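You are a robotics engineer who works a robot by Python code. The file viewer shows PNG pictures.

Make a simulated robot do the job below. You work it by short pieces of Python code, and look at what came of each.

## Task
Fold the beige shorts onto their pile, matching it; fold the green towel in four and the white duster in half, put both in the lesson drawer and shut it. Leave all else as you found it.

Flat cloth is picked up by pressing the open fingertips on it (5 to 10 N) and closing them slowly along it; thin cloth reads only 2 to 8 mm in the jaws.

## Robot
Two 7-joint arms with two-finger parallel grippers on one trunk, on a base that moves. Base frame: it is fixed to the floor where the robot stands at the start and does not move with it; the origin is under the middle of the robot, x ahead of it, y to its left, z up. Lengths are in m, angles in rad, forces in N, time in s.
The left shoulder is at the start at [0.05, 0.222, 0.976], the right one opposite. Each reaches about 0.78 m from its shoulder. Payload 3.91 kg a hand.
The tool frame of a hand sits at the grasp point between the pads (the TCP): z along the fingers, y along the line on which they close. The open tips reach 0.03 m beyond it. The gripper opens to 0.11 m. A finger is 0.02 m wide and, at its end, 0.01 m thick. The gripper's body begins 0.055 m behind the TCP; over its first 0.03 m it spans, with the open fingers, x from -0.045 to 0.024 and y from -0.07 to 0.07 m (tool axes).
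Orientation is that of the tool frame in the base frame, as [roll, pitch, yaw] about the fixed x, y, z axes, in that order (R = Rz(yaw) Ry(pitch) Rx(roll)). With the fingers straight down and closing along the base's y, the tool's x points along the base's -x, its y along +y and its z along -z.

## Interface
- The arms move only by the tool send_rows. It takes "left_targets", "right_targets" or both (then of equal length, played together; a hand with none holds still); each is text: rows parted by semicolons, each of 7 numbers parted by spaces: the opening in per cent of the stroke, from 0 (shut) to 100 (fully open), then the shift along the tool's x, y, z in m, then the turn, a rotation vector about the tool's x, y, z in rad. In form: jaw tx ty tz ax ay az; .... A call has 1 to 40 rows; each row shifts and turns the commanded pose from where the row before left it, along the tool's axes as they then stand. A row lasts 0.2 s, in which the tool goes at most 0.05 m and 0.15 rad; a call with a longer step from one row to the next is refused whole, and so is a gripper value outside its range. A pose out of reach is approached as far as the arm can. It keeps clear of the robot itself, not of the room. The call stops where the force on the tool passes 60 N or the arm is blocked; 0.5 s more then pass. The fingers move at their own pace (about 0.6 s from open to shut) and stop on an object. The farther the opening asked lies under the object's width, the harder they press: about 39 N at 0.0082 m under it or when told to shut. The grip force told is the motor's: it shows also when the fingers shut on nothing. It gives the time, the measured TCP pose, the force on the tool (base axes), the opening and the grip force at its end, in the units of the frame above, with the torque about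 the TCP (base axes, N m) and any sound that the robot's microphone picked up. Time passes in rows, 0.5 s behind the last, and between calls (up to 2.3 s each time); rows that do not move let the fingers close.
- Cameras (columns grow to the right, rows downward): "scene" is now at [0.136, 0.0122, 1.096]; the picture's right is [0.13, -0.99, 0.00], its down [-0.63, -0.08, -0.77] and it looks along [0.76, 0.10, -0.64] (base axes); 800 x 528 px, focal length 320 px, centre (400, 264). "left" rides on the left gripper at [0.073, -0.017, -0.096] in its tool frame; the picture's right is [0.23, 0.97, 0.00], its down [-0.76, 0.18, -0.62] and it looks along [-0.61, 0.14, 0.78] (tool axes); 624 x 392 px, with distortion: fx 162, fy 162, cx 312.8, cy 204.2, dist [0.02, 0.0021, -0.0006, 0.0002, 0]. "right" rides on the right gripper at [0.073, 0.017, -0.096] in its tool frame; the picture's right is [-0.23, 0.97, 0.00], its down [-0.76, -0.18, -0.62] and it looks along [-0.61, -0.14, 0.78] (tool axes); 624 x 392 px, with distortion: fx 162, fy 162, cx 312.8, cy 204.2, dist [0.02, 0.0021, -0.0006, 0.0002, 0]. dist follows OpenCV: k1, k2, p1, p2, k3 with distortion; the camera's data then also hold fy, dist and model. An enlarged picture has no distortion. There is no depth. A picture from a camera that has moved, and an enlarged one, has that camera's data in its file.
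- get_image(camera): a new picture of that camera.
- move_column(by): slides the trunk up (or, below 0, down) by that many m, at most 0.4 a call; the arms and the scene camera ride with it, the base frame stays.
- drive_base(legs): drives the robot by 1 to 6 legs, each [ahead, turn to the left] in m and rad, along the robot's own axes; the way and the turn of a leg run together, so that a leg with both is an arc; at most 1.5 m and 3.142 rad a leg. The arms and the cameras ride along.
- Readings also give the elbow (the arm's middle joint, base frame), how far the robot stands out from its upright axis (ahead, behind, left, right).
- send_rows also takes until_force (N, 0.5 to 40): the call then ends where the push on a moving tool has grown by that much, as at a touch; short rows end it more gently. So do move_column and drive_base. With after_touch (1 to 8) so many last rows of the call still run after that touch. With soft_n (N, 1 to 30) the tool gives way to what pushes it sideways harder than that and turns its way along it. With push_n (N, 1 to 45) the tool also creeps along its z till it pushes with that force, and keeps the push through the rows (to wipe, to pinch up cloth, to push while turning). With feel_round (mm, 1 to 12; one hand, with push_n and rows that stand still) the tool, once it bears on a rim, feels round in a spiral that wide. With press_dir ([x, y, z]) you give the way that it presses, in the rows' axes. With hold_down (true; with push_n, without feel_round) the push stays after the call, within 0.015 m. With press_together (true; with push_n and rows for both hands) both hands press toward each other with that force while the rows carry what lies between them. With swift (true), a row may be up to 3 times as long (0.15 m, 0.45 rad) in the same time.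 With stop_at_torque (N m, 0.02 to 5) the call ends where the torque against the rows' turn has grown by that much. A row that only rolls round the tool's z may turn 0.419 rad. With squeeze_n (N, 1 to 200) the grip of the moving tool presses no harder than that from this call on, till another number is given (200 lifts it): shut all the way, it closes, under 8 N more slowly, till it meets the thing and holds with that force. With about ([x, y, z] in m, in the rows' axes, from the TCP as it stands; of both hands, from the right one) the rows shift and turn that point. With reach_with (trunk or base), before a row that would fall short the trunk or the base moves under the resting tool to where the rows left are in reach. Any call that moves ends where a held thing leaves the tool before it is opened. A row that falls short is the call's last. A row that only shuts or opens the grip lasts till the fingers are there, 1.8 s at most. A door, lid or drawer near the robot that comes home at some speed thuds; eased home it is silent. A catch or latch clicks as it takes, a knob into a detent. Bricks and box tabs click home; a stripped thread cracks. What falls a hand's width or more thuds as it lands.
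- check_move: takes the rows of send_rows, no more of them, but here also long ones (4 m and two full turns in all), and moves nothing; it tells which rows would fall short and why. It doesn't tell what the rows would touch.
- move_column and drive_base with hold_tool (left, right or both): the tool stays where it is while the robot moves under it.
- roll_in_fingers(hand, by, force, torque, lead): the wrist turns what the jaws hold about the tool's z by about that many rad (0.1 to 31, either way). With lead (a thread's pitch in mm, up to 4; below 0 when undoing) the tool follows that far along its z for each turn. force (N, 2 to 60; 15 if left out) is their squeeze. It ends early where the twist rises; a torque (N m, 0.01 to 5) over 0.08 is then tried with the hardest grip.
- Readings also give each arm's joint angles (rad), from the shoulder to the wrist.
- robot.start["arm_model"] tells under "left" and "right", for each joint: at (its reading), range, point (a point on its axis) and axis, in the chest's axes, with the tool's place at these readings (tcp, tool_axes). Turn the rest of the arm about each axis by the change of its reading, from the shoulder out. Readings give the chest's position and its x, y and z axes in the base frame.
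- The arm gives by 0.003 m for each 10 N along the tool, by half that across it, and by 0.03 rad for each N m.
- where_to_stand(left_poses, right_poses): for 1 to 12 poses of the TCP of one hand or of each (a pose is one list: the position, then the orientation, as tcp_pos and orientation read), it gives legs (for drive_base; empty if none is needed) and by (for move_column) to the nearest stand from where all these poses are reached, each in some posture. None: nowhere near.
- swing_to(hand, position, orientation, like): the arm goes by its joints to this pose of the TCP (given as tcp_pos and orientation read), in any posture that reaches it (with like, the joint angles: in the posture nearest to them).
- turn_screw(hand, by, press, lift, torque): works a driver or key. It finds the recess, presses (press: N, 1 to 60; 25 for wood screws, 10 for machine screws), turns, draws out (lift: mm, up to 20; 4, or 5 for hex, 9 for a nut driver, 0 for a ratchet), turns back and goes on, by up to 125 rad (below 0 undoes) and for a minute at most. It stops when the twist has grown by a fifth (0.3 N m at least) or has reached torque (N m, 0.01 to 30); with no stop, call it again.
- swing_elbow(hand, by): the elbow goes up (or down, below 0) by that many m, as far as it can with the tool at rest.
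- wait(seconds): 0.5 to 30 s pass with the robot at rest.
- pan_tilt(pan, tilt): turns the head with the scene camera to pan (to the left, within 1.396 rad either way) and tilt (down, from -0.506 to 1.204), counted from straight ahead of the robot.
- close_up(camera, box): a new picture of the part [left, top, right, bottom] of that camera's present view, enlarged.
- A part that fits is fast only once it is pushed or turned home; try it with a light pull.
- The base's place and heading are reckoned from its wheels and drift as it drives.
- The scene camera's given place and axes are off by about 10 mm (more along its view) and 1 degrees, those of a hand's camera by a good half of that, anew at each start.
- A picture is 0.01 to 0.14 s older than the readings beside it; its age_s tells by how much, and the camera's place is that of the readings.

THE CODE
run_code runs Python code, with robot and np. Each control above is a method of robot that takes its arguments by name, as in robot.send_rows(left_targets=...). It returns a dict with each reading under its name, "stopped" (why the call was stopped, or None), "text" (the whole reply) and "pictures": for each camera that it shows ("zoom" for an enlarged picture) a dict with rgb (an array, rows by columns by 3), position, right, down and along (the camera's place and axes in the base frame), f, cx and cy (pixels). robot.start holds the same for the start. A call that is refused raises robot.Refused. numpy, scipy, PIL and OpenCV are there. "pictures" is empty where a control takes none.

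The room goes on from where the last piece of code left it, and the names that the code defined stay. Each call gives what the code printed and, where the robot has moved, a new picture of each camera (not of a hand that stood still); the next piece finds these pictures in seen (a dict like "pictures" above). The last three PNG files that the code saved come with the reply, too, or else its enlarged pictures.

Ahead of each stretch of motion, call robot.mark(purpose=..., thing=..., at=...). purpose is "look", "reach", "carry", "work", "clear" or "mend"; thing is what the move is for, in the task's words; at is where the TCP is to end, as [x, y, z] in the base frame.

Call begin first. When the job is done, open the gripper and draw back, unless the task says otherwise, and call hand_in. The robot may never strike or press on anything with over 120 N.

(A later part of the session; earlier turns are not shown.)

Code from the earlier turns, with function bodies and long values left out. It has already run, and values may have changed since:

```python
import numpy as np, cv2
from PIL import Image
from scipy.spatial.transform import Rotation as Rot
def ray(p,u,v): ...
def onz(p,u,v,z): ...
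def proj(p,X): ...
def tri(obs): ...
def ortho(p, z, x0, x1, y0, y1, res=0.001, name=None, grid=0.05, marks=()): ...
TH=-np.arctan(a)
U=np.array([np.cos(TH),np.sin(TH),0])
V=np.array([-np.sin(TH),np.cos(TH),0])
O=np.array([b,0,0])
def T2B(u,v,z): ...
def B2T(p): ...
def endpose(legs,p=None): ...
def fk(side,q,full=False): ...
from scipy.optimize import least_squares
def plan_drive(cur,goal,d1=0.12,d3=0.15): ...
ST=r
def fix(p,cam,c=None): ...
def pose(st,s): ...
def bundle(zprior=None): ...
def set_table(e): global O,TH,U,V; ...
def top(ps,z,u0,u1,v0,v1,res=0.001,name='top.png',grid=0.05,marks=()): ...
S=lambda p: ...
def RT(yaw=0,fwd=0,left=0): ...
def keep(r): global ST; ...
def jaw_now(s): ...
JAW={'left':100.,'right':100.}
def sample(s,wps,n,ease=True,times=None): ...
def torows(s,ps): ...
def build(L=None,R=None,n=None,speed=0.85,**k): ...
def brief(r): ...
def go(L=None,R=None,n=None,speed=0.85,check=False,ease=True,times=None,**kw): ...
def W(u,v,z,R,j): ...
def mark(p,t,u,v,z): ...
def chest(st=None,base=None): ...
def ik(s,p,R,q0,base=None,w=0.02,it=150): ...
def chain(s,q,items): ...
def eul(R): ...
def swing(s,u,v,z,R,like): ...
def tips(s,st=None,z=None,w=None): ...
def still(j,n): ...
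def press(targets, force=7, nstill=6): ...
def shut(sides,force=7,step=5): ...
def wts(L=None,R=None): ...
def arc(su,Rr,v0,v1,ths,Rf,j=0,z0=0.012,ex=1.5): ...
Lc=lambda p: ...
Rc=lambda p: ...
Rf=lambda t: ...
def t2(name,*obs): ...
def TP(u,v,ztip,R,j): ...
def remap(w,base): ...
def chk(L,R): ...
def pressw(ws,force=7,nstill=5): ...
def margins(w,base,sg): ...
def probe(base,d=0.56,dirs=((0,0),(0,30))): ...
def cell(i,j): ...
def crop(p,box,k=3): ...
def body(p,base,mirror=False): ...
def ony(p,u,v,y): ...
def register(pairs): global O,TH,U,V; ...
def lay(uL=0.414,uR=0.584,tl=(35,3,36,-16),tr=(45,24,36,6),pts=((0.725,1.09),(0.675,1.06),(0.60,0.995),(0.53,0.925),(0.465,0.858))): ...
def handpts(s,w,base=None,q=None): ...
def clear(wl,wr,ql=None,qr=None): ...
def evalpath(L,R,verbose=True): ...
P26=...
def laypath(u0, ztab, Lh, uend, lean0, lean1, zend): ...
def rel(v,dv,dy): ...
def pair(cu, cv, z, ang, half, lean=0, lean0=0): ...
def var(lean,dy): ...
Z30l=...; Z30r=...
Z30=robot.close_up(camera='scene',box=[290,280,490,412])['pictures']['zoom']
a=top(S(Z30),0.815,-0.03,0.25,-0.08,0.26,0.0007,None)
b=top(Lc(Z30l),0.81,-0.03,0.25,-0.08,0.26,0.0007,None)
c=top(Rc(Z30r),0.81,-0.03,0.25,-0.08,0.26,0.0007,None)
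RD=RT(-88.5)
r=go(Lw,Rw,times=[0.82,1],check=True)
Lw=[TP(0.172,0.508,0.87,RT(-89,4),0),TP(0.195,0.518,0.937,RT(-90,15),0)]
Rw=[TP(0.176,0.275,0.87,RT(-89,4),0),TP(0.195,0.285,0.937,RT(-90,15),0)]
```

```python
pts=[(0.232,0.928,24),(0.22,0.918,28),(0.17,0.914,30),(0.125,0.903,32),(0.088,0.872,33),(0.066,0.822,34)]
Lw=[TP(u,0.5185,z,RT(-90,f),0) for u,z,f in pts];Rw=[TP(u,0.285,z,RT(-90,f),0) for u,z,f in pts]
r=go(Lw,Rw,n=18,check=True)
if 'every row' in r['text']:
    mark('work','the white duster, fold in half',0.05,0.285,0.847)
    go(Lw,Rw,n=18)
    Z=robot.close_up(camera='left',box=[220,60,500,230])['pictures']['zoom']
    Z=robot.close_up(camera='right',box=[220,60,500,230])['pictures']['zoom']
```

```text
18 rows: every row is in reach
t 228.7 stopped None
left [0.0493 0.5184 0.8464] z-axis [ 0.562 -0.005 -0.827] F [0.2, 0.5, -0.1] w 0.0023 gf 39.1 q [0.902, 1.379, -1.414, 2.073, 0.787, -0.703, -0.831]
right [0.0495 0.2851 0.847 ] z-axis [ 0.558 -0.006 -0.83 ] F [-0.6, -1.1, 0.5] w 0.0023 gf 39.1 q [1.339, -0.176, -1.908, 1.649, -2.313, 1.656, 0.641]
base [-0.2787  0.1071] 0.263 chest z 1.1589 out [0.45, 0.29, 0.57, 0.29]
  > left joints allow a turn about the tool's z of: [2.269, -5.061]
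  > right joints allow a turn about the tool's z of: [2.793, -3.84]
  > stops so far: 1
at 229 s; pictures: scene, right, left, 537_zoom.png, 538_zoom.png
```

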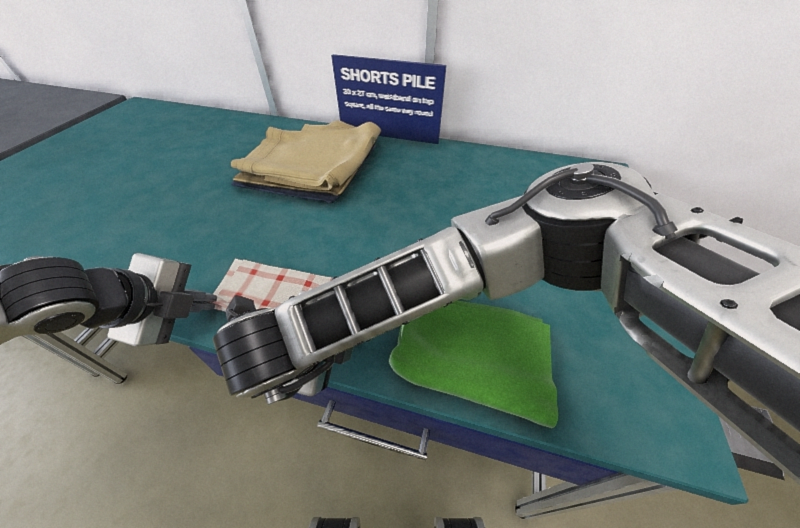

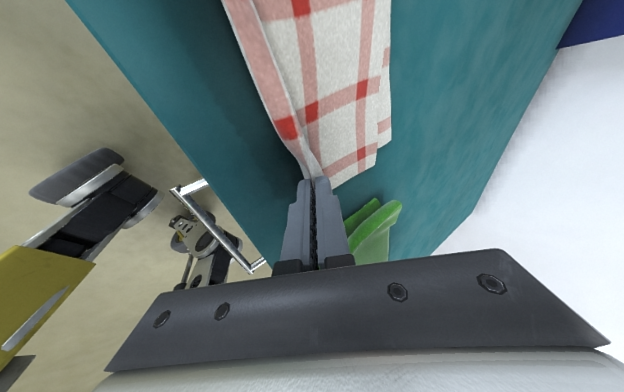

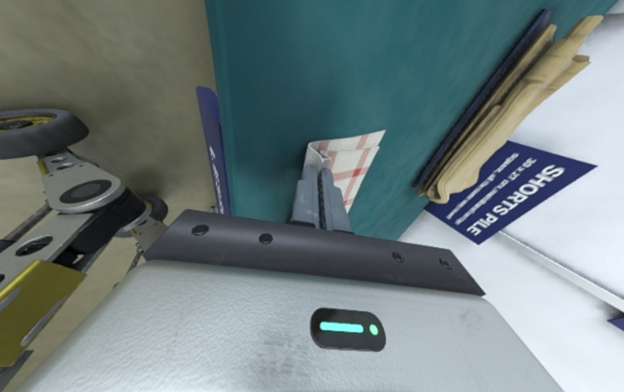

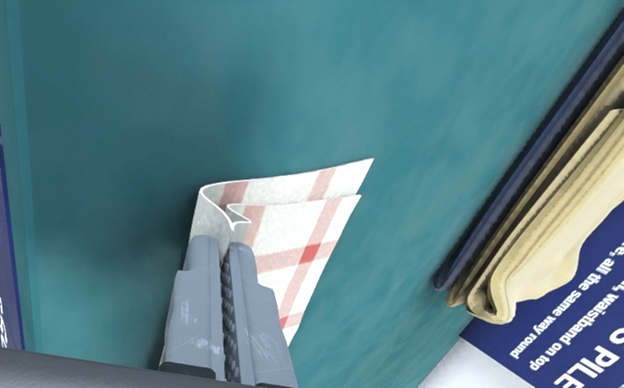

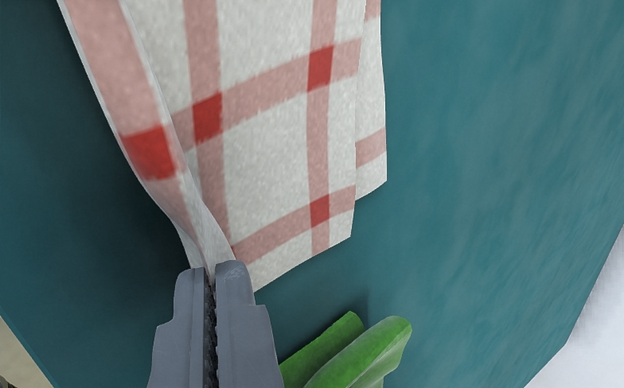

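```python
def rel(v,dv,dy):
    return [TP(0.057,v,0.820,RT(-90,28),20),TP(0.030,v,0.815,RT(-90,16),22),TP(0.014,v,0.826,RT(-90,8),24),TP(0.04,v+dv,0.93,RT(-90+dy,5),45)]
Lw,Rw=rel(0.5185,0.03,0),rel(0.285,-0.10,0)
tm=[3,6,7.5,12]
r=go(Lw,Rw,n=12,times=tm,ease=False,check=True)
if 'every row' in r['text']:
    mark('clear','the white duster',0.037,0.185,0.96)
    go(Lw,Rw,n=12,times=tm,ease=False)
    P34=robot.get_image(camera='scene')['pictures']['scene'];L34=robot.get_image(camera='left')['pictures']['left']
    Z34=robot.close_up(camera='scene',box=[180,240,400,385])['pictures']['zoom']
    Z34l=robot.close_up(camera='left',box=[230,90,470,260])['pictures']['zoom']
    Image.fromarray(np.hstack([top(q,0.804,-0.03,0.25,0.2,0.6,0.0007,None,0.05) for q in (S(Z34),Lc(Z34l))])).save('top.png');Image.fromarray(Z34['rgb']).save('z.png')
```

```text
13 rows: every row is in reach
t 231.9 stopped None
left [0.037  0.5482 0.9603] z-axis [ 0.088  0.003 -0.996] F [0.6, -1.3, -0.8] w 0.0494 gf 0.0 q [1.297, 1.265, -1.281, 1.901, 1.468, -1.543, -1.206]
right [0.0371 0.1849 0.9596] z-axis [ 0.09   0.005 -0.996] F [1.1, 0.0, -0.1] w 0.05 gf 0.1 q [1.417, 0.288, -1.47, 2.051, -1.761, 1.721, 0.424]
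base [-0.2787  0.1071] 0.263 chest z 1.1595 out [0.47, 0.29, 0.56, 0.34]
  > left joints allow a turn about the tool's z of: [1.745, -4.189]
  > right joints allow a turn about the tool's z of: [2.618, -3.316]
  > stops so far: 1
at 232 s; pictures: scene, right, left, top.png, z.png
```

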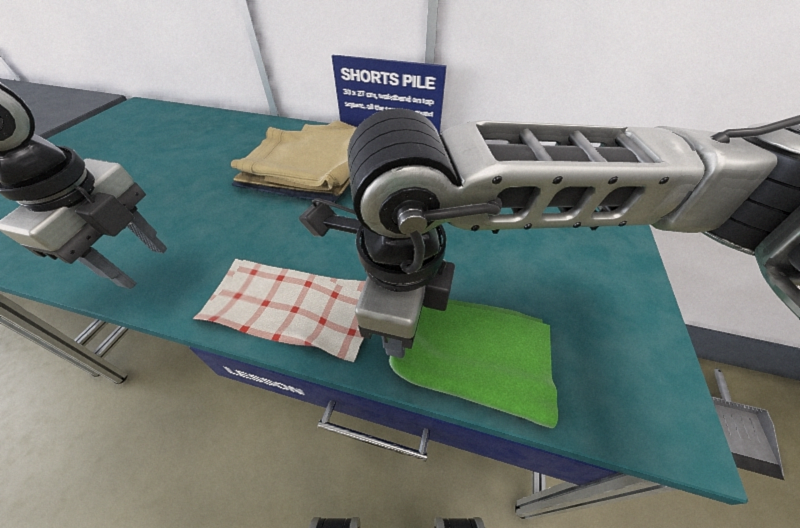

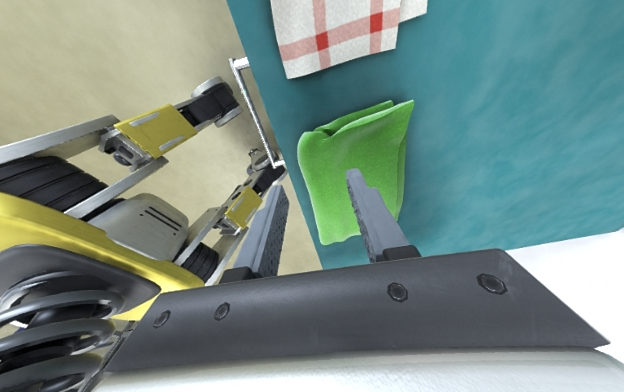

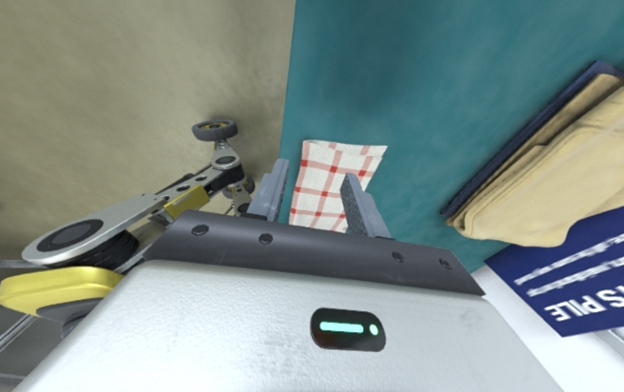

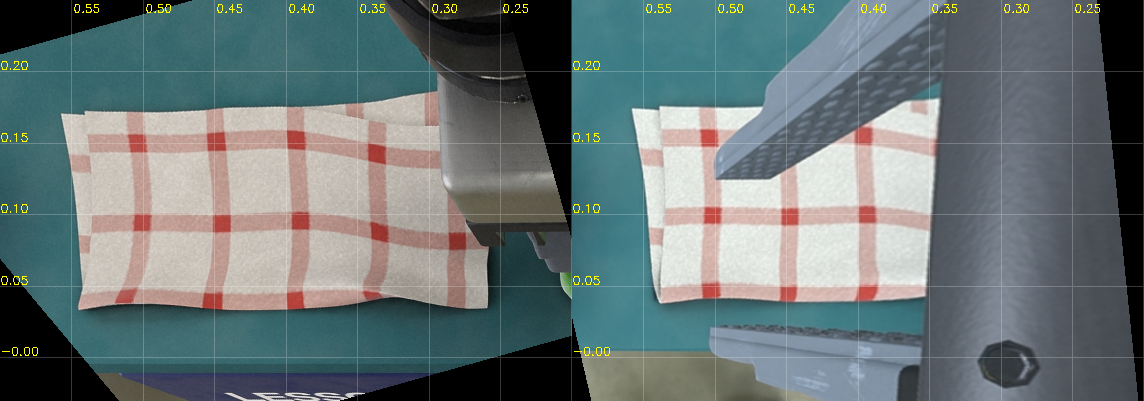

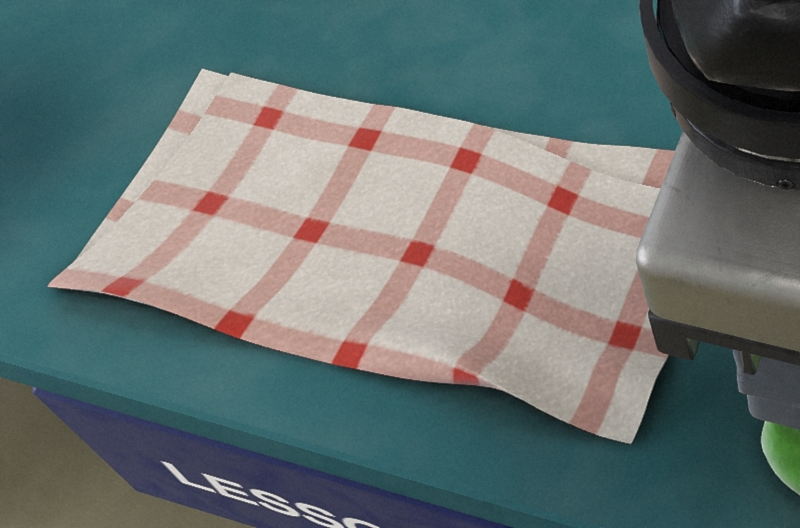

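```python
R34=seen['right']
Z34r=robot.close_up(camera='right',box=[260,0,460,126])['pictures']['zoom']
Z34t=robot.close_up(camera='right',box=[270,80,450,250])['pictures']['zoom']
top(Rc(Z34r),0.8035,0.0,0.22,0.2,0.36,0.0004,'top.png',0.02);Image.fromarray(Z34r['rgb']).save('z.png');Image.fromarray(Z34t['rgb']).save('z0.png')
```

```text
at 232 s; pictures: top.png, z.png, z0.png
```

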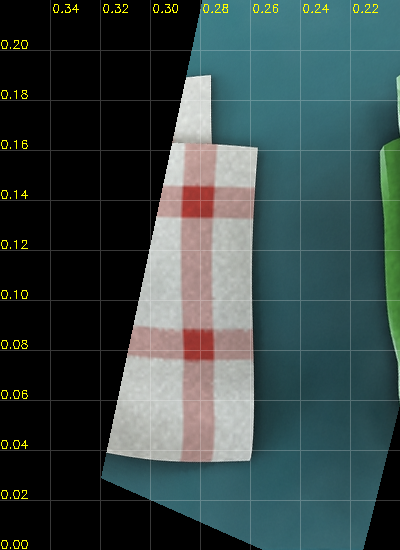

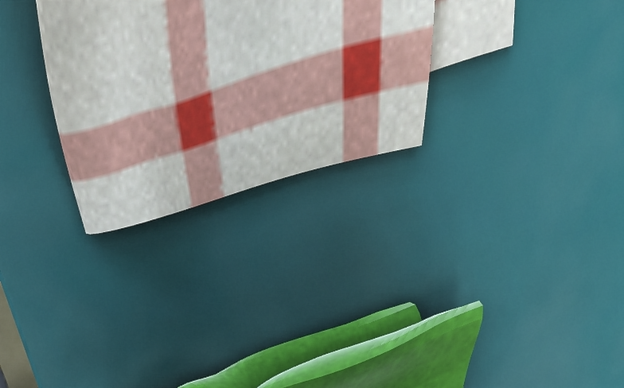

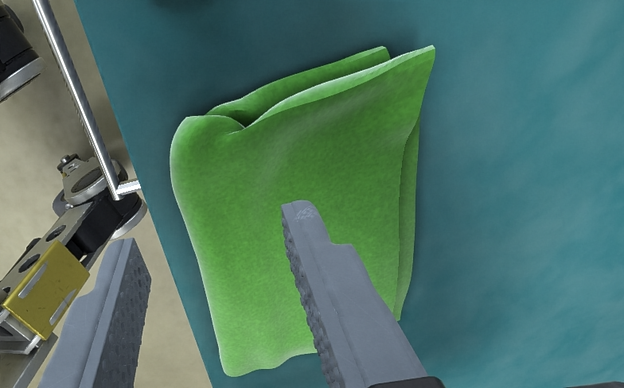

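```python
RF=RT(-90,0,-14)
Rw=[TP(0.125,0.243,0.875,RT(-90,2,-10),0),TP(0.147,0.2555,0.815,RF,0)]
r=go(None,Rw,times=[0.65,1],n=8,check=True)
if 'every row' in r['text']:
    mark('mend','the white duster, top corner',0.147,0.263,0.844)
    go(None,Rw,times=[0.65,1],n=8)
    Z35=robot.close_up(camera='right',box=[250,120,400,220])['pictures']['zoom']
    Z35s=robot.close_up(camera='scene',box=[330,250,420,320])['pictures']['zoom']
    Image.fromarray(np.hstack([top(Rc(Z35),0.8035,0.08,0.22,0.22,0.32,0.0003,None,0.01,tips('right')),top(S(Z35s),0.8035,0.08,0.22,0.22,0.32,0.0003,None,0.01,tips('right'))])).save('top.png');Image.fromarray(Z35['rgb']).save('z.png')
```

```text
8 rows: every row is in reach
t 234.0 stopped None
left [0.0371 0.5482 0.9603] z-axis [ 0.088  0.005 -0.996] F [1.1, -1.3, -0.9] w 0.0494 gf 0.2 q [1.297, 1.265, -1.281, 1.901, 1.466, -1.543, -1.206]
right [0.1469 0.2622 0.8438] z-axis [-0.004 -0.244 -0.97 ] F [0.5, -1.7, -0.3] w 0.0 gf 30.3 q [1.309, -0.119, -1.653, 1.019, -1.799, 1.639, -0.138]
base [-0.2787  0.1071] 0.263 chest z 1.1596 out [0.52, 0.29, 0.56, 0.29]
  > right joints allow a turn about the tool's z of: [3.142, -2.793]
  > stops so far: 1
at 234 s; pictures: scene, right, top.png, z.png
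```

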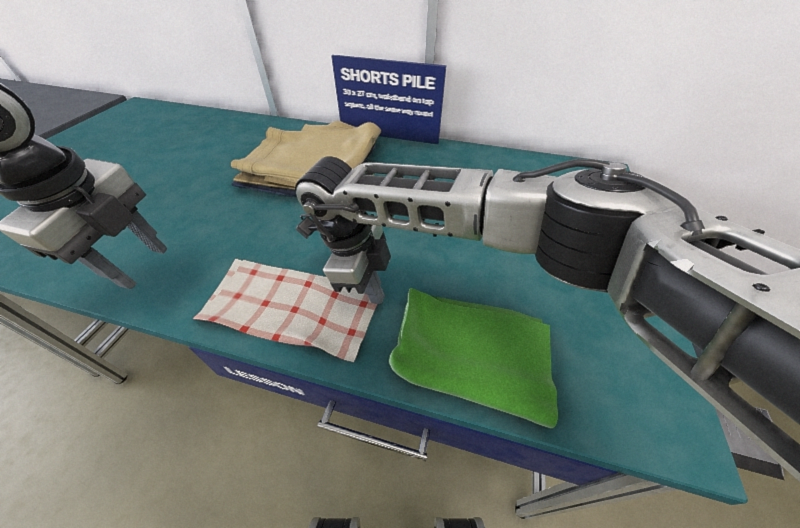

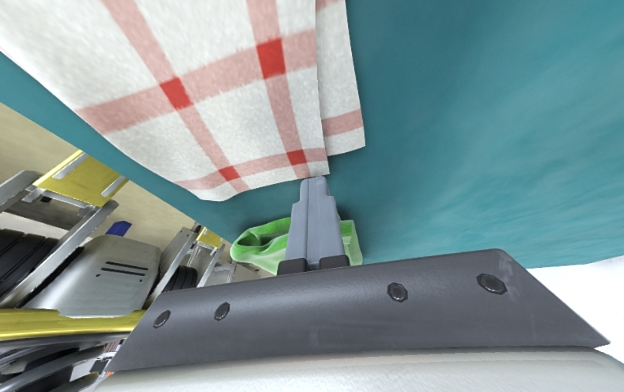

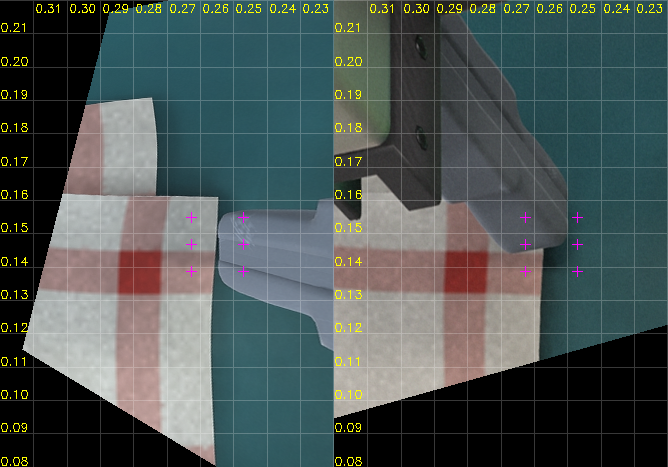

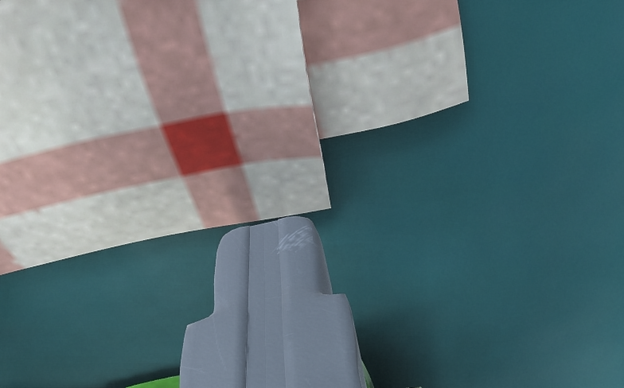

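```python
mark('mend','the white duster, top corner',0.174,0.273,0.832)
w0=TP(0.147,0.2565,0.806,RF,0);w1=TP(0.174,0.2665,0.806,RF,0)
ps=sample('right',[w0],2)+[w0]*4+[(w0[0]+(w1[0]-w0[0])*a,RF,0) for a in (0.12,0.3,0.5,0.7,0.88,1.0)]
r=keep(robot.send_rows(right_targets=torows('right',ps)[0],push_n=4));brief(r)
P36=robot.get_image(camera='scene')['pictures']['scene'];R36=robot.get_image(camera='right')['pictures']['right'];L36=robot.get_image(camera='left')['pictures']['left']
Image.fromarray(np.hstack([top(q,0.8035,-0.01,0.25,0.2,0.6,0.0009,None,0.05) for q in (S(P36),Rc(R36),Lc(L36))])).save('top.png')
```

```text
t 236.8 stopped None
left [0.0368 0.548  0.9605] z-axis [ 0.088  0.005 -0.996] F [0.6, -1.6, -1.2] w 0.0494 gf 0.0 q [1.297, 1.265, -1.281, 1.901, 1.466, -1.541, -1.206]
right [0.1739 0.2733 0.8331] z-axis [-0.002 -0.242 -0.97 ] F [-0.2, -1.4, 4.2] w 0.0 gf 30.6 q [1.299, -0.216, -1.66, 0.766, -1.805, 1.595, -0.29]
base [-0.2787  0.1071] 0.263 chest z 1.1596 out [0.54, 0.29, 0.56, 0.29]
  > right joints allow a turn about the tool's z of: [3.316, -2.618]
  > stops so far: 1
at 237 s; pictures: scene, right, top.png
```

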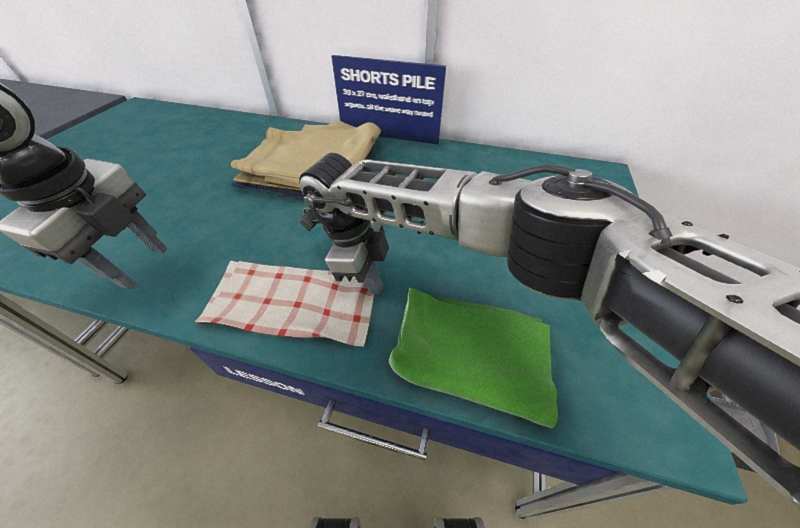

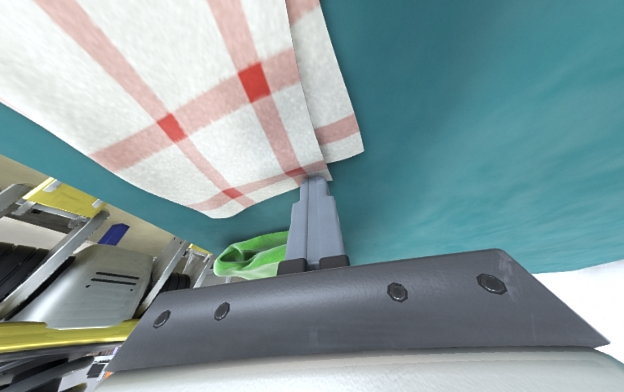

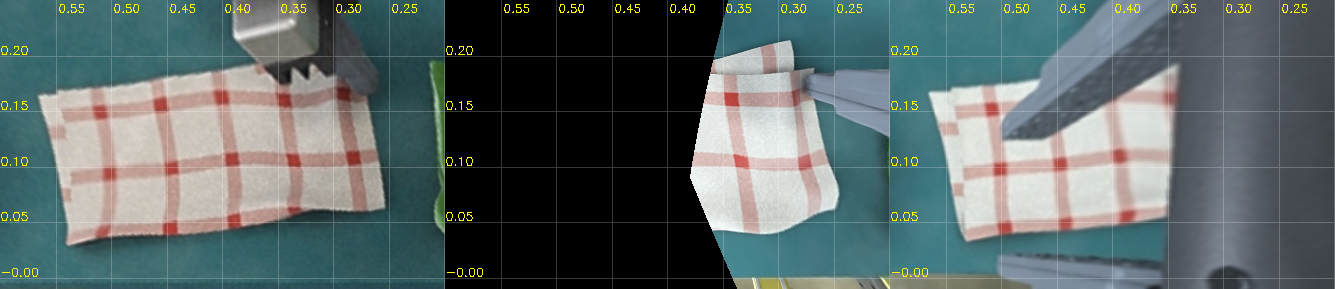

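```python
Z36=robot.close_up(camera='right',box=[240,60,400,220])['pictures']['zoom']
c=np.array([0.2085,0.304]);dirn=np.radians(33);dv=np.array([np.cos(dirn),np.sin(dirn)]);pv=np.array([-dv[1],dv[0]]);w_=0.054
cen=c-dv*(w_/2+0.003)
mk=[cen+sg*dv*(w_/2+a)+pv*b for sg in (1,-1) for a in (0,0.006) for b in (-0.007,0.007)]
top(Rc(Z36),0.803,0.10,0.24,0.23,0.37,0.0003,'top.png',0.01,mk);print(cen)
```

```text
[0.1833 0.2877]
at 237 s; pictures: top.png
```

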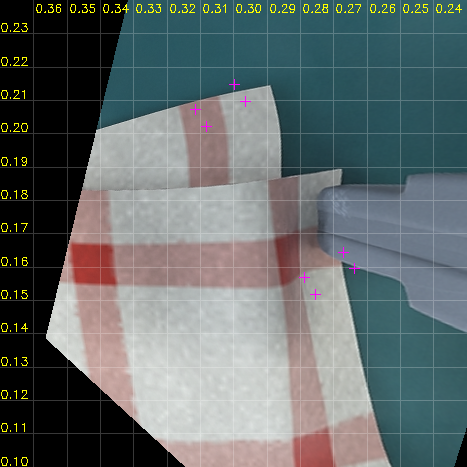

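```python
dirn=np.radians(30);dv=np.array([np.cos(dirn),np.sin(dirn)]);cen=np.array([0.206,0.299])-dv*0.030;RG=RT(-60)
mark('mend','the white duster, top corner',cen[0],cen[1],0.832)
go(None,[TP(0.174,0.268,0.818,RT(-86,0,-12),4),TP(*cen,0.820,RT(-63),49),TP(*cen,0.812,RG,49)],n=8,times=[2,6.5,8],ease=False)
Z37=robot.close_up(camera='right',box=[240,100,400,220])['pictures']['zoom']
top(Rc(Z37),0.803,0.10,0.24,0.23,0.37,0.0003,'top.png',0.01,tips('right'));Image.fromarray(Z37['rgb']).save('z.png')
```

```text
t 238.9 stopped None
left [0.037  0.5482 0.9603] z-axis [ 0.088  0.006 -0.996] F [0.6, -0.9, -2.1] w 0.0494 gf 0.1 q [1.297, 1.265, -1.281, 1.901, 1.466, -1.543, -1.206]
right [0.1802 0.2836 0.8401] z-axis [ 0.004  0.    -1.   ] F [1.2, -0.1, 1.4] w 0.0542 gf 0.0 q [1.306, -0.049, -1.613, 1.009, -1.787, 1.407, -0.756]
base [-0.2787  0.1071] 0.263 chest z 1.1596 out [0.55, 0.29, 0.56, 0.29]
  > right joints allow a turn about the tool's z of: [3.84, -2.269]
  > stops so far: 1
at 239 s; pictures: scene, right, top.png, z.png
```

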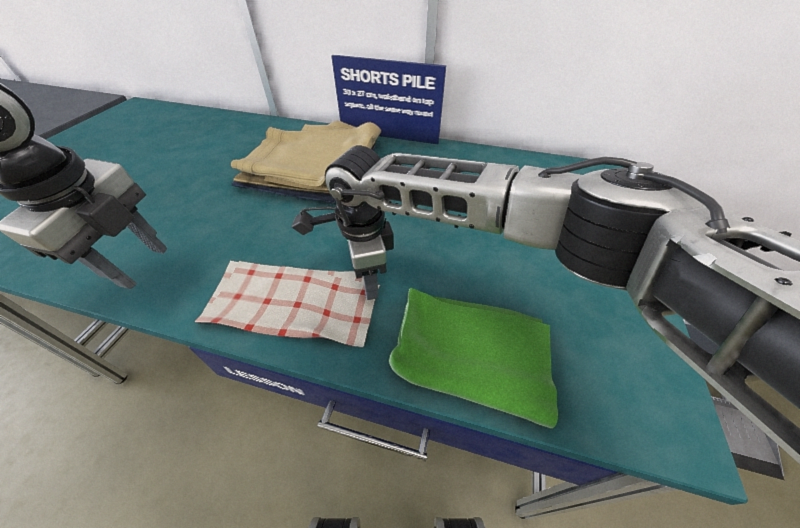

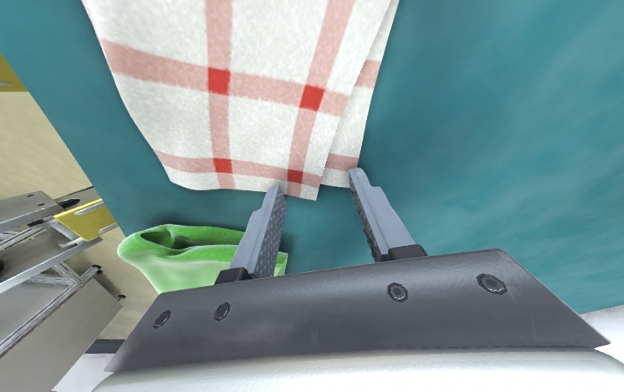

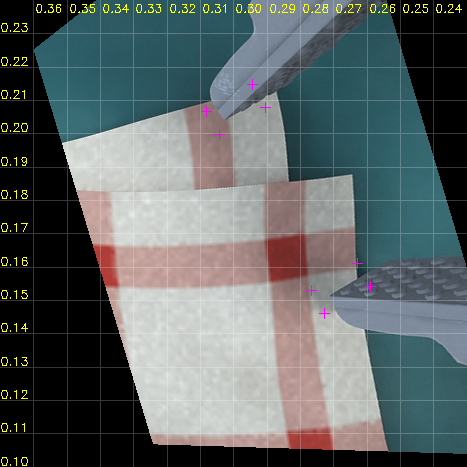

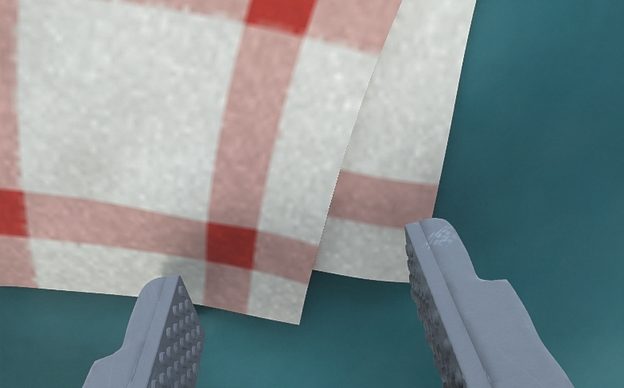

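```python
cen=cen+[0,-0.0015]
pressw({'right':TP(*cen,0.806,RG,49)},6,4)
p0,R0=pose(ST,'right');d3=dv[0]*U+dv[1]*V
ps=[(p0+d3*0.0145*a,R0,49-26.5*a) for a in (0.17,0.34,0.5,0.67,0.84,1.0)]
r=keep(robot.send_rows(right_targets=torows('right',ps)[0],push_n=6));JAW['right']=22.5;brief(r)
P38=robot.get_image(camera='scene')['pictures']['scene'];R38=robot.get_image(camera='right')['pictures']['right'];L38=robot.get_image(camera='left')['pictures']['left']
Image.fromarray(np.hstack([top(q,0.8035,-0.01,0.25,0.2,0.6,0.0009,None,0.05) for q in (S(P38),Rc(R38),Lc(L38))])).save('top.png')
Z38=robot.close_up(camera='right',box=[200,80,400,220])['pictures']['zoom'];Image.fromarray(Z38['rgb']).save('z.png')
```

```text
t 240.3 stopped None
left [0.0369 0.5479 0.9605] z-axis [ 0.088  0.005 -0.996] F [0.4, -0.8, -2.1] w 0.0494 gf 0.1 q [1.297, 1.265, -1.281, 1.901, 1.466, -1.541, -1.206]
right [0.1801 0.2821 0.8322] z-axis [ 0.001  0.001 -1.   ] F [0.4, -1.7, 6.4] w 0.0542 gf 0.2 q [1.292, -0.051, -1.618, 0.995, -1.791, 1.393, -0.759]
base [-0.2787  0.107 ] 0.263 chest z 1.1597 out [0.55, 0.29, 0.56, 0.29]
  > right joints allow a turn about the tool's z of: [3.84, -2.269]
  > stops so far: 1
t 242.0 stopped None
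left [0.0368 0.5479 0.9605] z-axis [ 0.088  0.005 -0.996] F [0.7, -0.9, -2.8] w 0.0494 gf 0.0 q [1.297, 1.265, -1.281, 1.901, 1.466, -1.541, -1.206]
right [0.1922 0.2901 0.832 ] z-axis [-0.005  0.001 -1.   ] F [-1.4, -2.7, 6.4] w 0.024 gf 0.6 q [1.293, -0.105, -1.609, 0.869, -1.775, 1.389, -0.836]
base [-0.2787  0.107 ] 0.263 chest z 1.1596 out [0.56, 0.29, 0.56, 0.29]
  > right joints allow a turn about the tool's z of: [3.84, -2.094]
  > stops so far: 1
at 242 s; pictures: scene, right, top.png, z.png
```

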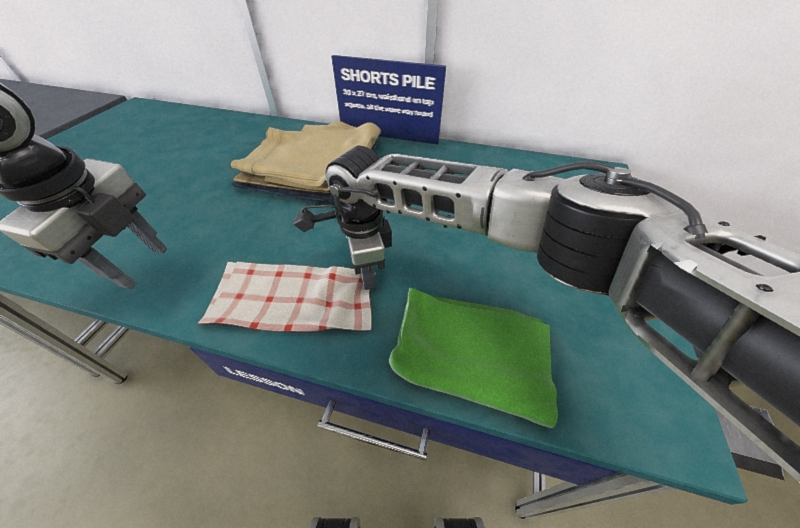

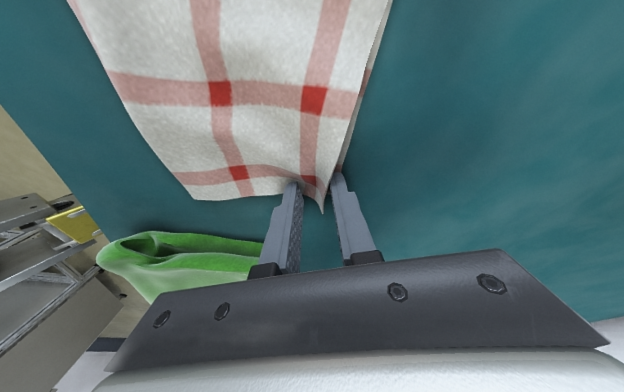

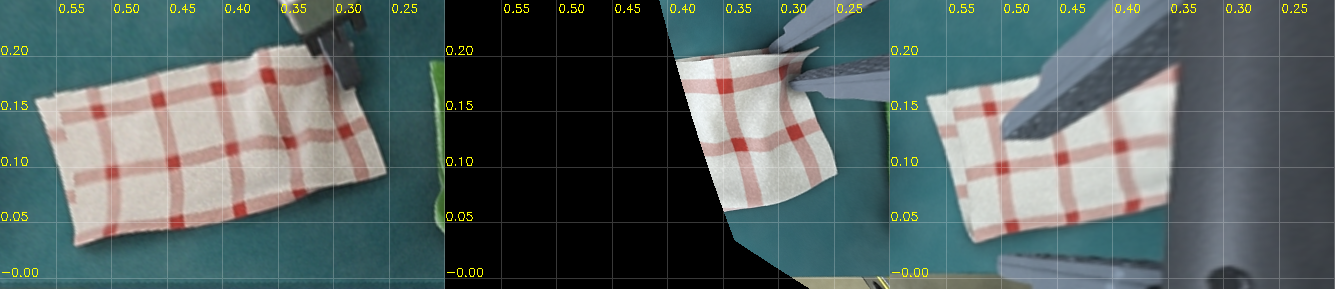

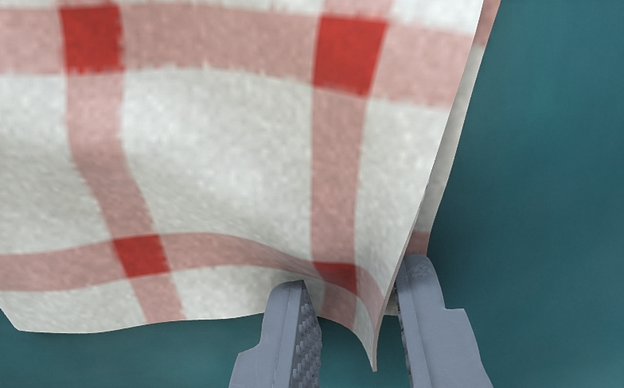

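```python
mark('clear','the white duster',0.10,0.17,0.93)
go(None,[TP(0.19,0.288,0.835,RG,26),TP(0.10,0.17,0.90,RT(-85,3,0),45)],n=8,times=[1,3])
P39=robot.get_image(camera='scene')['pictures']['scene'];R39=robot.get_image(camera='right')['pictures']['right'];L39=robot.get_image(camera='left')['pictures']['left']
Z39=robot.close_up(camera='scene',box=[185,235,405,380])['pictures']['zoom']
Image.fromarray(np.hstack([top(q,0.8035,-0.01,0.25,0.2,0.6,0.0009,None,0.05) for q in (S(Z39),Rc(R39),Lc(L39))])).save('top.png');Image.fromarray(Z39['rgb']).save('z.png')
```

```text
t 244.2 stopped None
left [0.037  0.5482 0.9603] z-axis [ 0.088  0.006 -0.996] F [1.3, -1.9, -2.5] w 0.0494 gf 0.1 q [1.297, 1.265, -1.281, 1.901, 1.466, -1.543, -1.206]
right [0.098  0.1694 0.9274] z-axis [ 0.055  0.002 -0.999] F [1.8, -1.1, 0.3] w 0.05 gf 0.1 q [1.414, 0.4, -1.545, 1.904, -1.772, 1.593, 0.106]
base [-0.2787  0.1071] 0.263 chest z 1.1596 out [0.47, 0.29, 0.56, 0.37]
  > right joints allow a turn about the tool's z of: [2.967, -3.142]
  > stops so far: 1
at 244 s; pictures: scene, right, top.png, z.png
```

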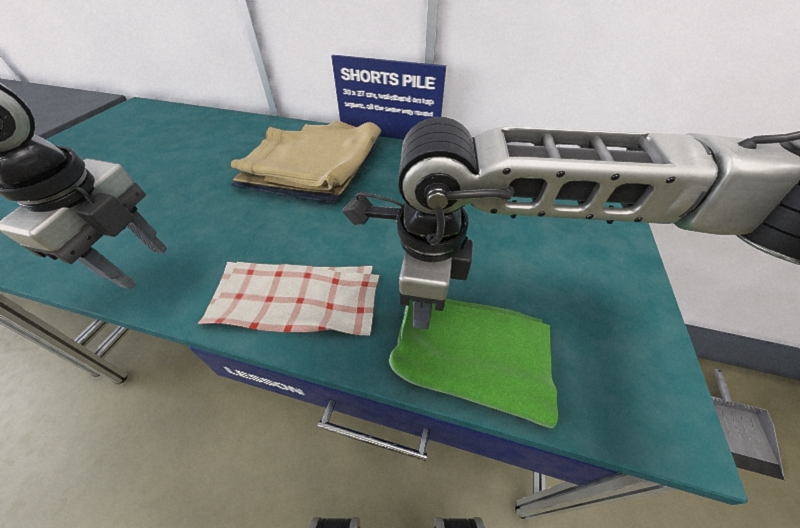

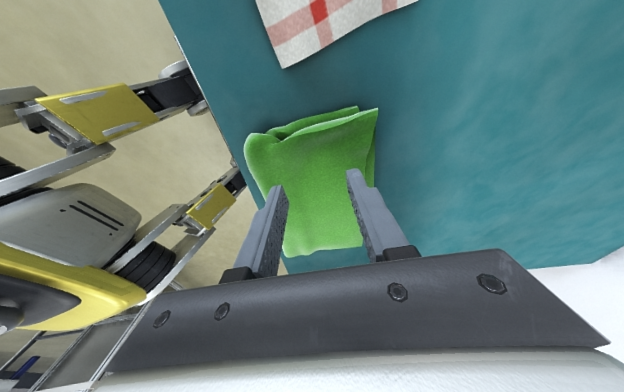

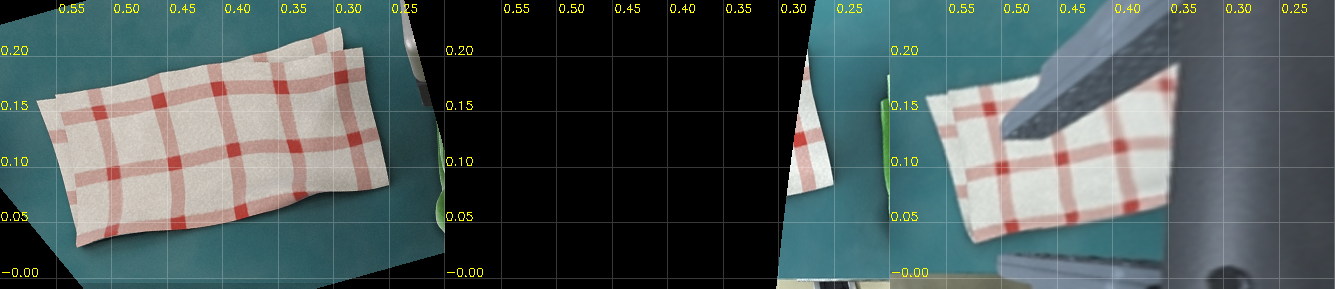

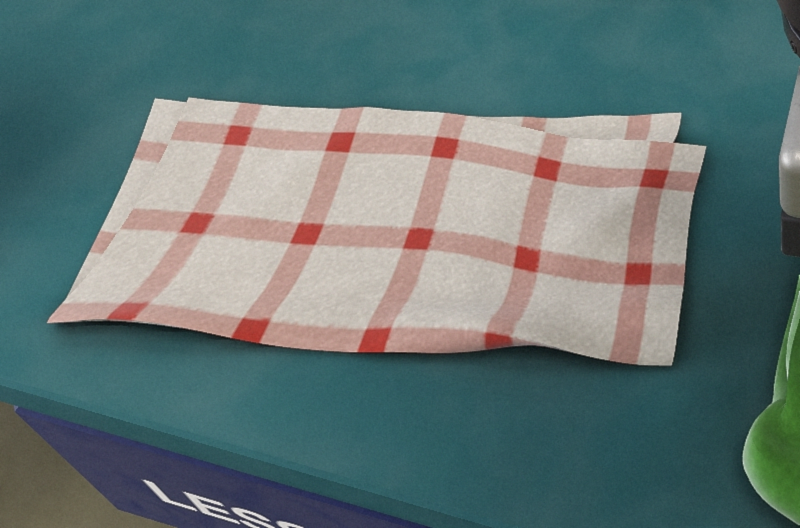

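```python
cur=ST['robot x, y, heading'];g=T2B(-0.69,0.36,0)
def f(x):
    e=endpose([[x[0],x[1]],[x[2],x[3]]],cur);return [e[0]-g[0],e[1]-g[1],e[2]-TH,0.1*(x[0]-x[2])]
s=least_squares(f,[-0.27,-1.3,-0.27,1.0]).x;legs=[[float(s[0]),float(s[1])],[float(s[2]),float(s[3])]];print(legs)
worst=-9
for k in range(2):
    for a in np.linspace(0.05,1,20):
        e=endpose(legs[:k]+[[legs[k][0]*a,legs[k][1]*a]],cur);Rb=Rot.from_euler('z',e[2]).as_matrix()
        for y in (-0.19,0.19):
            c=B2T(np.array([e[0],e[1],0])+Rb@[0.175,y,0]);worst=max(worst,c[0]-(-0.048 if 0.1<c[1]<0.32 else 0.0))
print('closest',worst)
mark('reach','the lesson drawer, handle',-0.31,0.32,0.82)
r=keep(robot.drive_base(legs=legs));brief(r)
r=keep(robot.move_column(by=-0.11));brief(r)
P40=robot.get_image(camera='scene')['pictures']['scene']
```

```text
[[-0.26192692138160834, -1.4956681512215675], [-0.26192692138160834, 1.2322851935024484]]
closest -0.08397162970060125
t 251.5 stopped None
left [-0.2581  0.6941  0.9603] z-axis [ 0.086 -0.02  -0.996] F [-0.4, -1.1, -1.5] w 0.0494 gf 0.0 q [1.295, 1.265, -1.279, 1.901, 1.466, -1.543, -1.206]
right [-0.305   0.3136  0.9272] z-axis [ 0.053 -0.014 -0.999] F [0.6, -0.1, 0.2] w 0.05 gf 0.0 q [1.414, 0.4, -1.545, 1.902, -1.773, 1.592, 0.105]
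base [-0.6838  0.3572] -0.021 chest z 1.1596 out [0.47, 0.29, 0.56, 0.37]
  > stops so far: 1
  > cut short: leg 1
t 253.2 stopped None
left [-0.258   0.6939  0.8515] z-axis [ 0.086 -0.02  -0.996] F [-0.2, -0.4, 0.3] w 0.0494 gf 0.0 q [1.274, 1.264, -1.257, 1.901, 1.459, -1.546, -1.206]
right [-0.3051  0.3135  0.8182] z-axis [ 0.053 -0.013 -0.999] F [-0.3, -0.6, 0.6] w 0.05 gf 0.2 q [1.407, 0.4, -1.541, 1.904, -1.78, 1.595, 0.103]
base [-0.684   0.3572] -0.021 chest z 1.0517 out [0.47, 0.29, 0.56, 0.37]
  > stops so far: 1
at 253 s; pictures: scene, right, left
```

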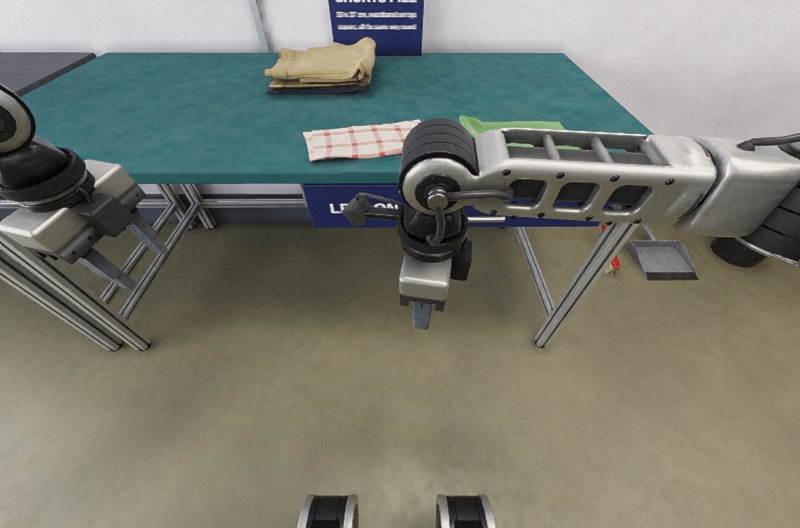

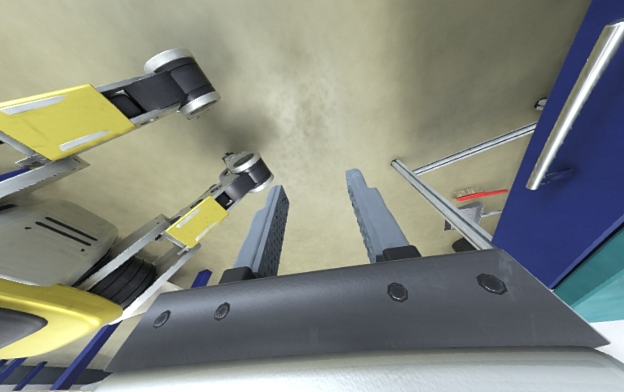

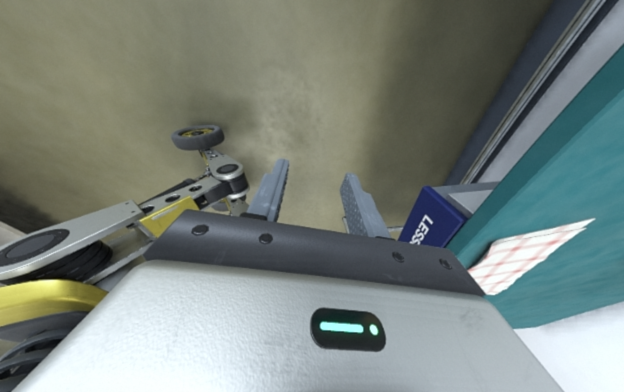

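```python
R40=seen['right']
Z40=robot.close_up(camera='scene',box=[120,100,420,240])['pictures']['zoom']
def edge_pts(p,cols,r0,r1):
    out=[]
    for c in cols:
        col=p['rgb'][r0:r1,c-3:c+4].astype(float).mean((1,2));g=col[:-2]-col[2:];out.append((c,r0+1+int(np.argmax(g))))
    return out
print(edge_pts(P40,(150,200,250,290,340,390),168,180))
print([B2T(onz(S(P40),u,v,0.802))[:2] for u,v in edge_pts(P40,(150,200,250,290,340,390),168,180)])
print('far corners',B2T(onz(S(P40),103,53,0.802)),B2T(onz(S(P40),563,53,0.802)))
print('duster',B2T(onz(S(P40),310,161,0.804)),B2T(onz(S(P40),303,133,0.804)))
print('handle ends',B2T(onz(Rc(R40),612,27,0.71)),B2T(onz(Rc(R40),532,188,0.71)),B2T(onz(S(P40),506,220,0.71)))
t2('handle R',(Rc(R40),532,188),(S(P40),506,219))
```

```text
[(150, 173), (200, 174), (250, 174), (290, 173), (340, 173), (390, 172)]
[array([0.0073, 0.8372]), array([0.0031, 0.7372]), array([0.0024, 0.6388]), array([0.0053, 0.5607]), array([0.0046, 0.4617]), array([0.0075, 0.3626])]
far corners [0.7618 1.3802 0.802 ] [ 0.7595 -0.2468  0.802 ]
duster [0.046  0.5279 0.804 ] [0.1664 0.565  0.804 ]
handle ends [-0.0326  0.2954  0.71  ] [-0.0297  0.1178  0.71  ] [-0.0329  0.1168  0.71  ]
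handle R [-0.0271  0.1149  0.7078] [array([-0.1,  0. ]), array([-0. , -0.1])]
at 253 s; pictures: 580_zoom.png
```

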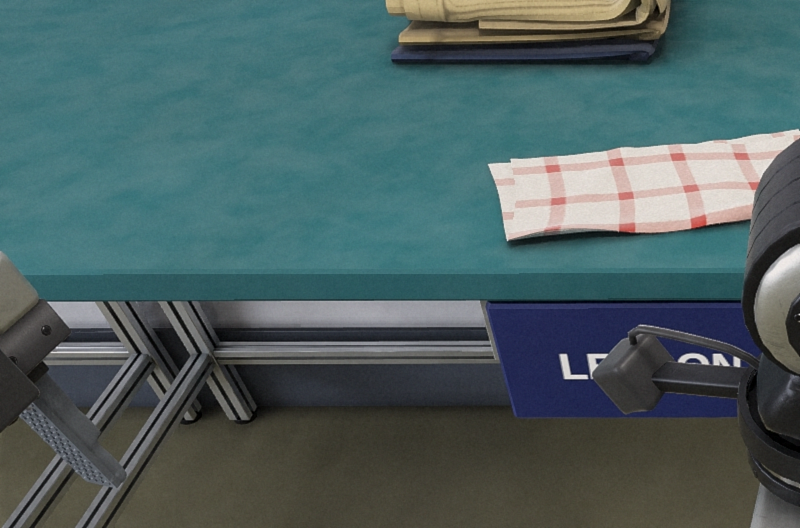

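```python
O=O+0.010*U-0.005*V
RH=RT(-90,60);bar=T2B(-0.041,0.205,0.710)
pre=(bar-0.075*RH[:,2],RH,42)
Rw=[W(-0.19,0.235,0.785,RT(-89,42),42),pre]
r=go(None,Rw,check=True)
print(robot.check_move(right_targets=torows('right',[pre,(bar-0.01*RH[:,2],RH,0),(bar-0.01*RH[:,2]-0.13*U,RH,0),(bar-0.01*RH[:,2]-0.26*U,RH,0)])[0])['text'])
if 'every row' in r['text']:
    mark('reach','the lesson drawer, handle',*B2T(pre[0]))
    go(None,Rw)
    R41=robot.get_image(camera='right')['pictures']['right'];P41=robot.get_image(camera='scene')['pictures']['scene']
    Z41=robot.close_up(camera='right',box=[200,0,440,260])['pictures']['zoom']
    print(proj(Rc(R41),[T2B(-0.041,v,0.71) for v in (0.124,0.205,0.25,0.30)]))
```

```text
12 rows: right hand would fall short: row 11, 12 (row 11: joint 3, 5 at its end (1 is at the shoulder); short by 0.01 m and 0.035 rad; another posture of the arm reaches the last pose; with reach_with the robot looks for a place from which the rows are in reach)
right hand would fall short: row 1, 2, 3, 4 (row 1: joint 3, 5 at its end (1 is at the shoulder); short by 0.012 m and 0.052 rad; another posture of the arm reaches the last pose; with reach_with the robot looks for a place from which the rows are in reach)
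at 253 s; pictures: scene
```

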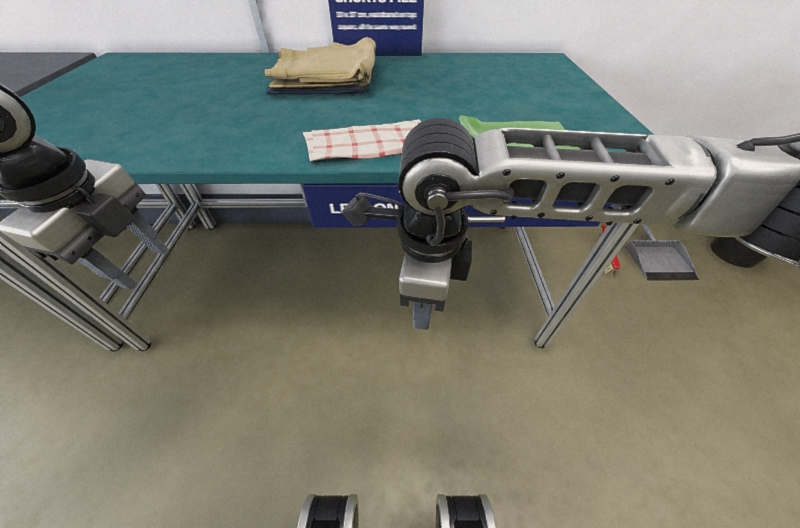

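```python
for lean in (42,46,50,55):
  for sw in (0,-15,15,-30):
    RH=RT(-90,lean)@Rot.from_euler('y',sw,degrees=True).as_matrix();g0=bar-0.012*RH[:,2]
    rows=[(bar-0.075*RH[:,2],RH,40),(g0,RH,0)]+[(g0-a*U,RH,0) for a in (0.09,0.18,0.26)]
    print(lean,sw,np.round([RH[:,2]@U,RH[:,2]@V],2),robot.check_move(right_targets=torows('right',rows)[0])['text'][:110])
```

```text
42 0 [ 0.67 -0.  ] every row is in reach
42 -15 [ 0.65 -0.26] every row is in reach
42 15 [0.65 0.26] right hand would fall short: row 5 (row 5: joint 5 at its end (1 is at the shoulder); short by 0.009 m and 0.0
42 -30 [ 0.58 -0.5 ] every row is in reach
46 0 [ 0.72 -0.  ] right hand would fall short: row 5 (row 5: joint 3, 5 at its end (1 is at the shoulder); short by 0.061 m and 
46 -15 [ 0.69 -0.26] every row is in reach
46 15 [0.69 0.26] right hand would fall short: row 5 (row 5: joint 5 at its end (1 is at the shoulder); short by 0.051 m and 0.0
46 -30 [ 0.62 -0.5 ] every row is in reach
50 0 [0.77 0.  ] right hand would fall short: row 4, 5 (row 4: joint 3, 5 at its end (1 is at the shoulder); short by 0.046 m a
50 -15 [ 0.74 -0.26] every row is in reach
50 15 [0.74 0.26] right hand would fall short: row 4, 5 (row 4: joint 5 at its end (1 is at the shoulder); short by 0.009 m and 
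50 -30 [ 0.66 -0.5 ] every row is in reach
55 0 [ 0.82 -0.  ] right hand would fall short: row 3, 4, 5 (row 3: joint 3, 5 at its end (1 is at the shoulder); short by 0.061 
55 -15 [ 0.79 -0.26] every row is in reach
55 15 [0.79 0.26] right hand would fall short: row 4 (row 4: the arm would meet the robot's body; short by 0.022 m and 0.0 rad; 
55 -30 [ 0.71 -0.5 ] every row is in reach
at 253 s; pictures: scene
```

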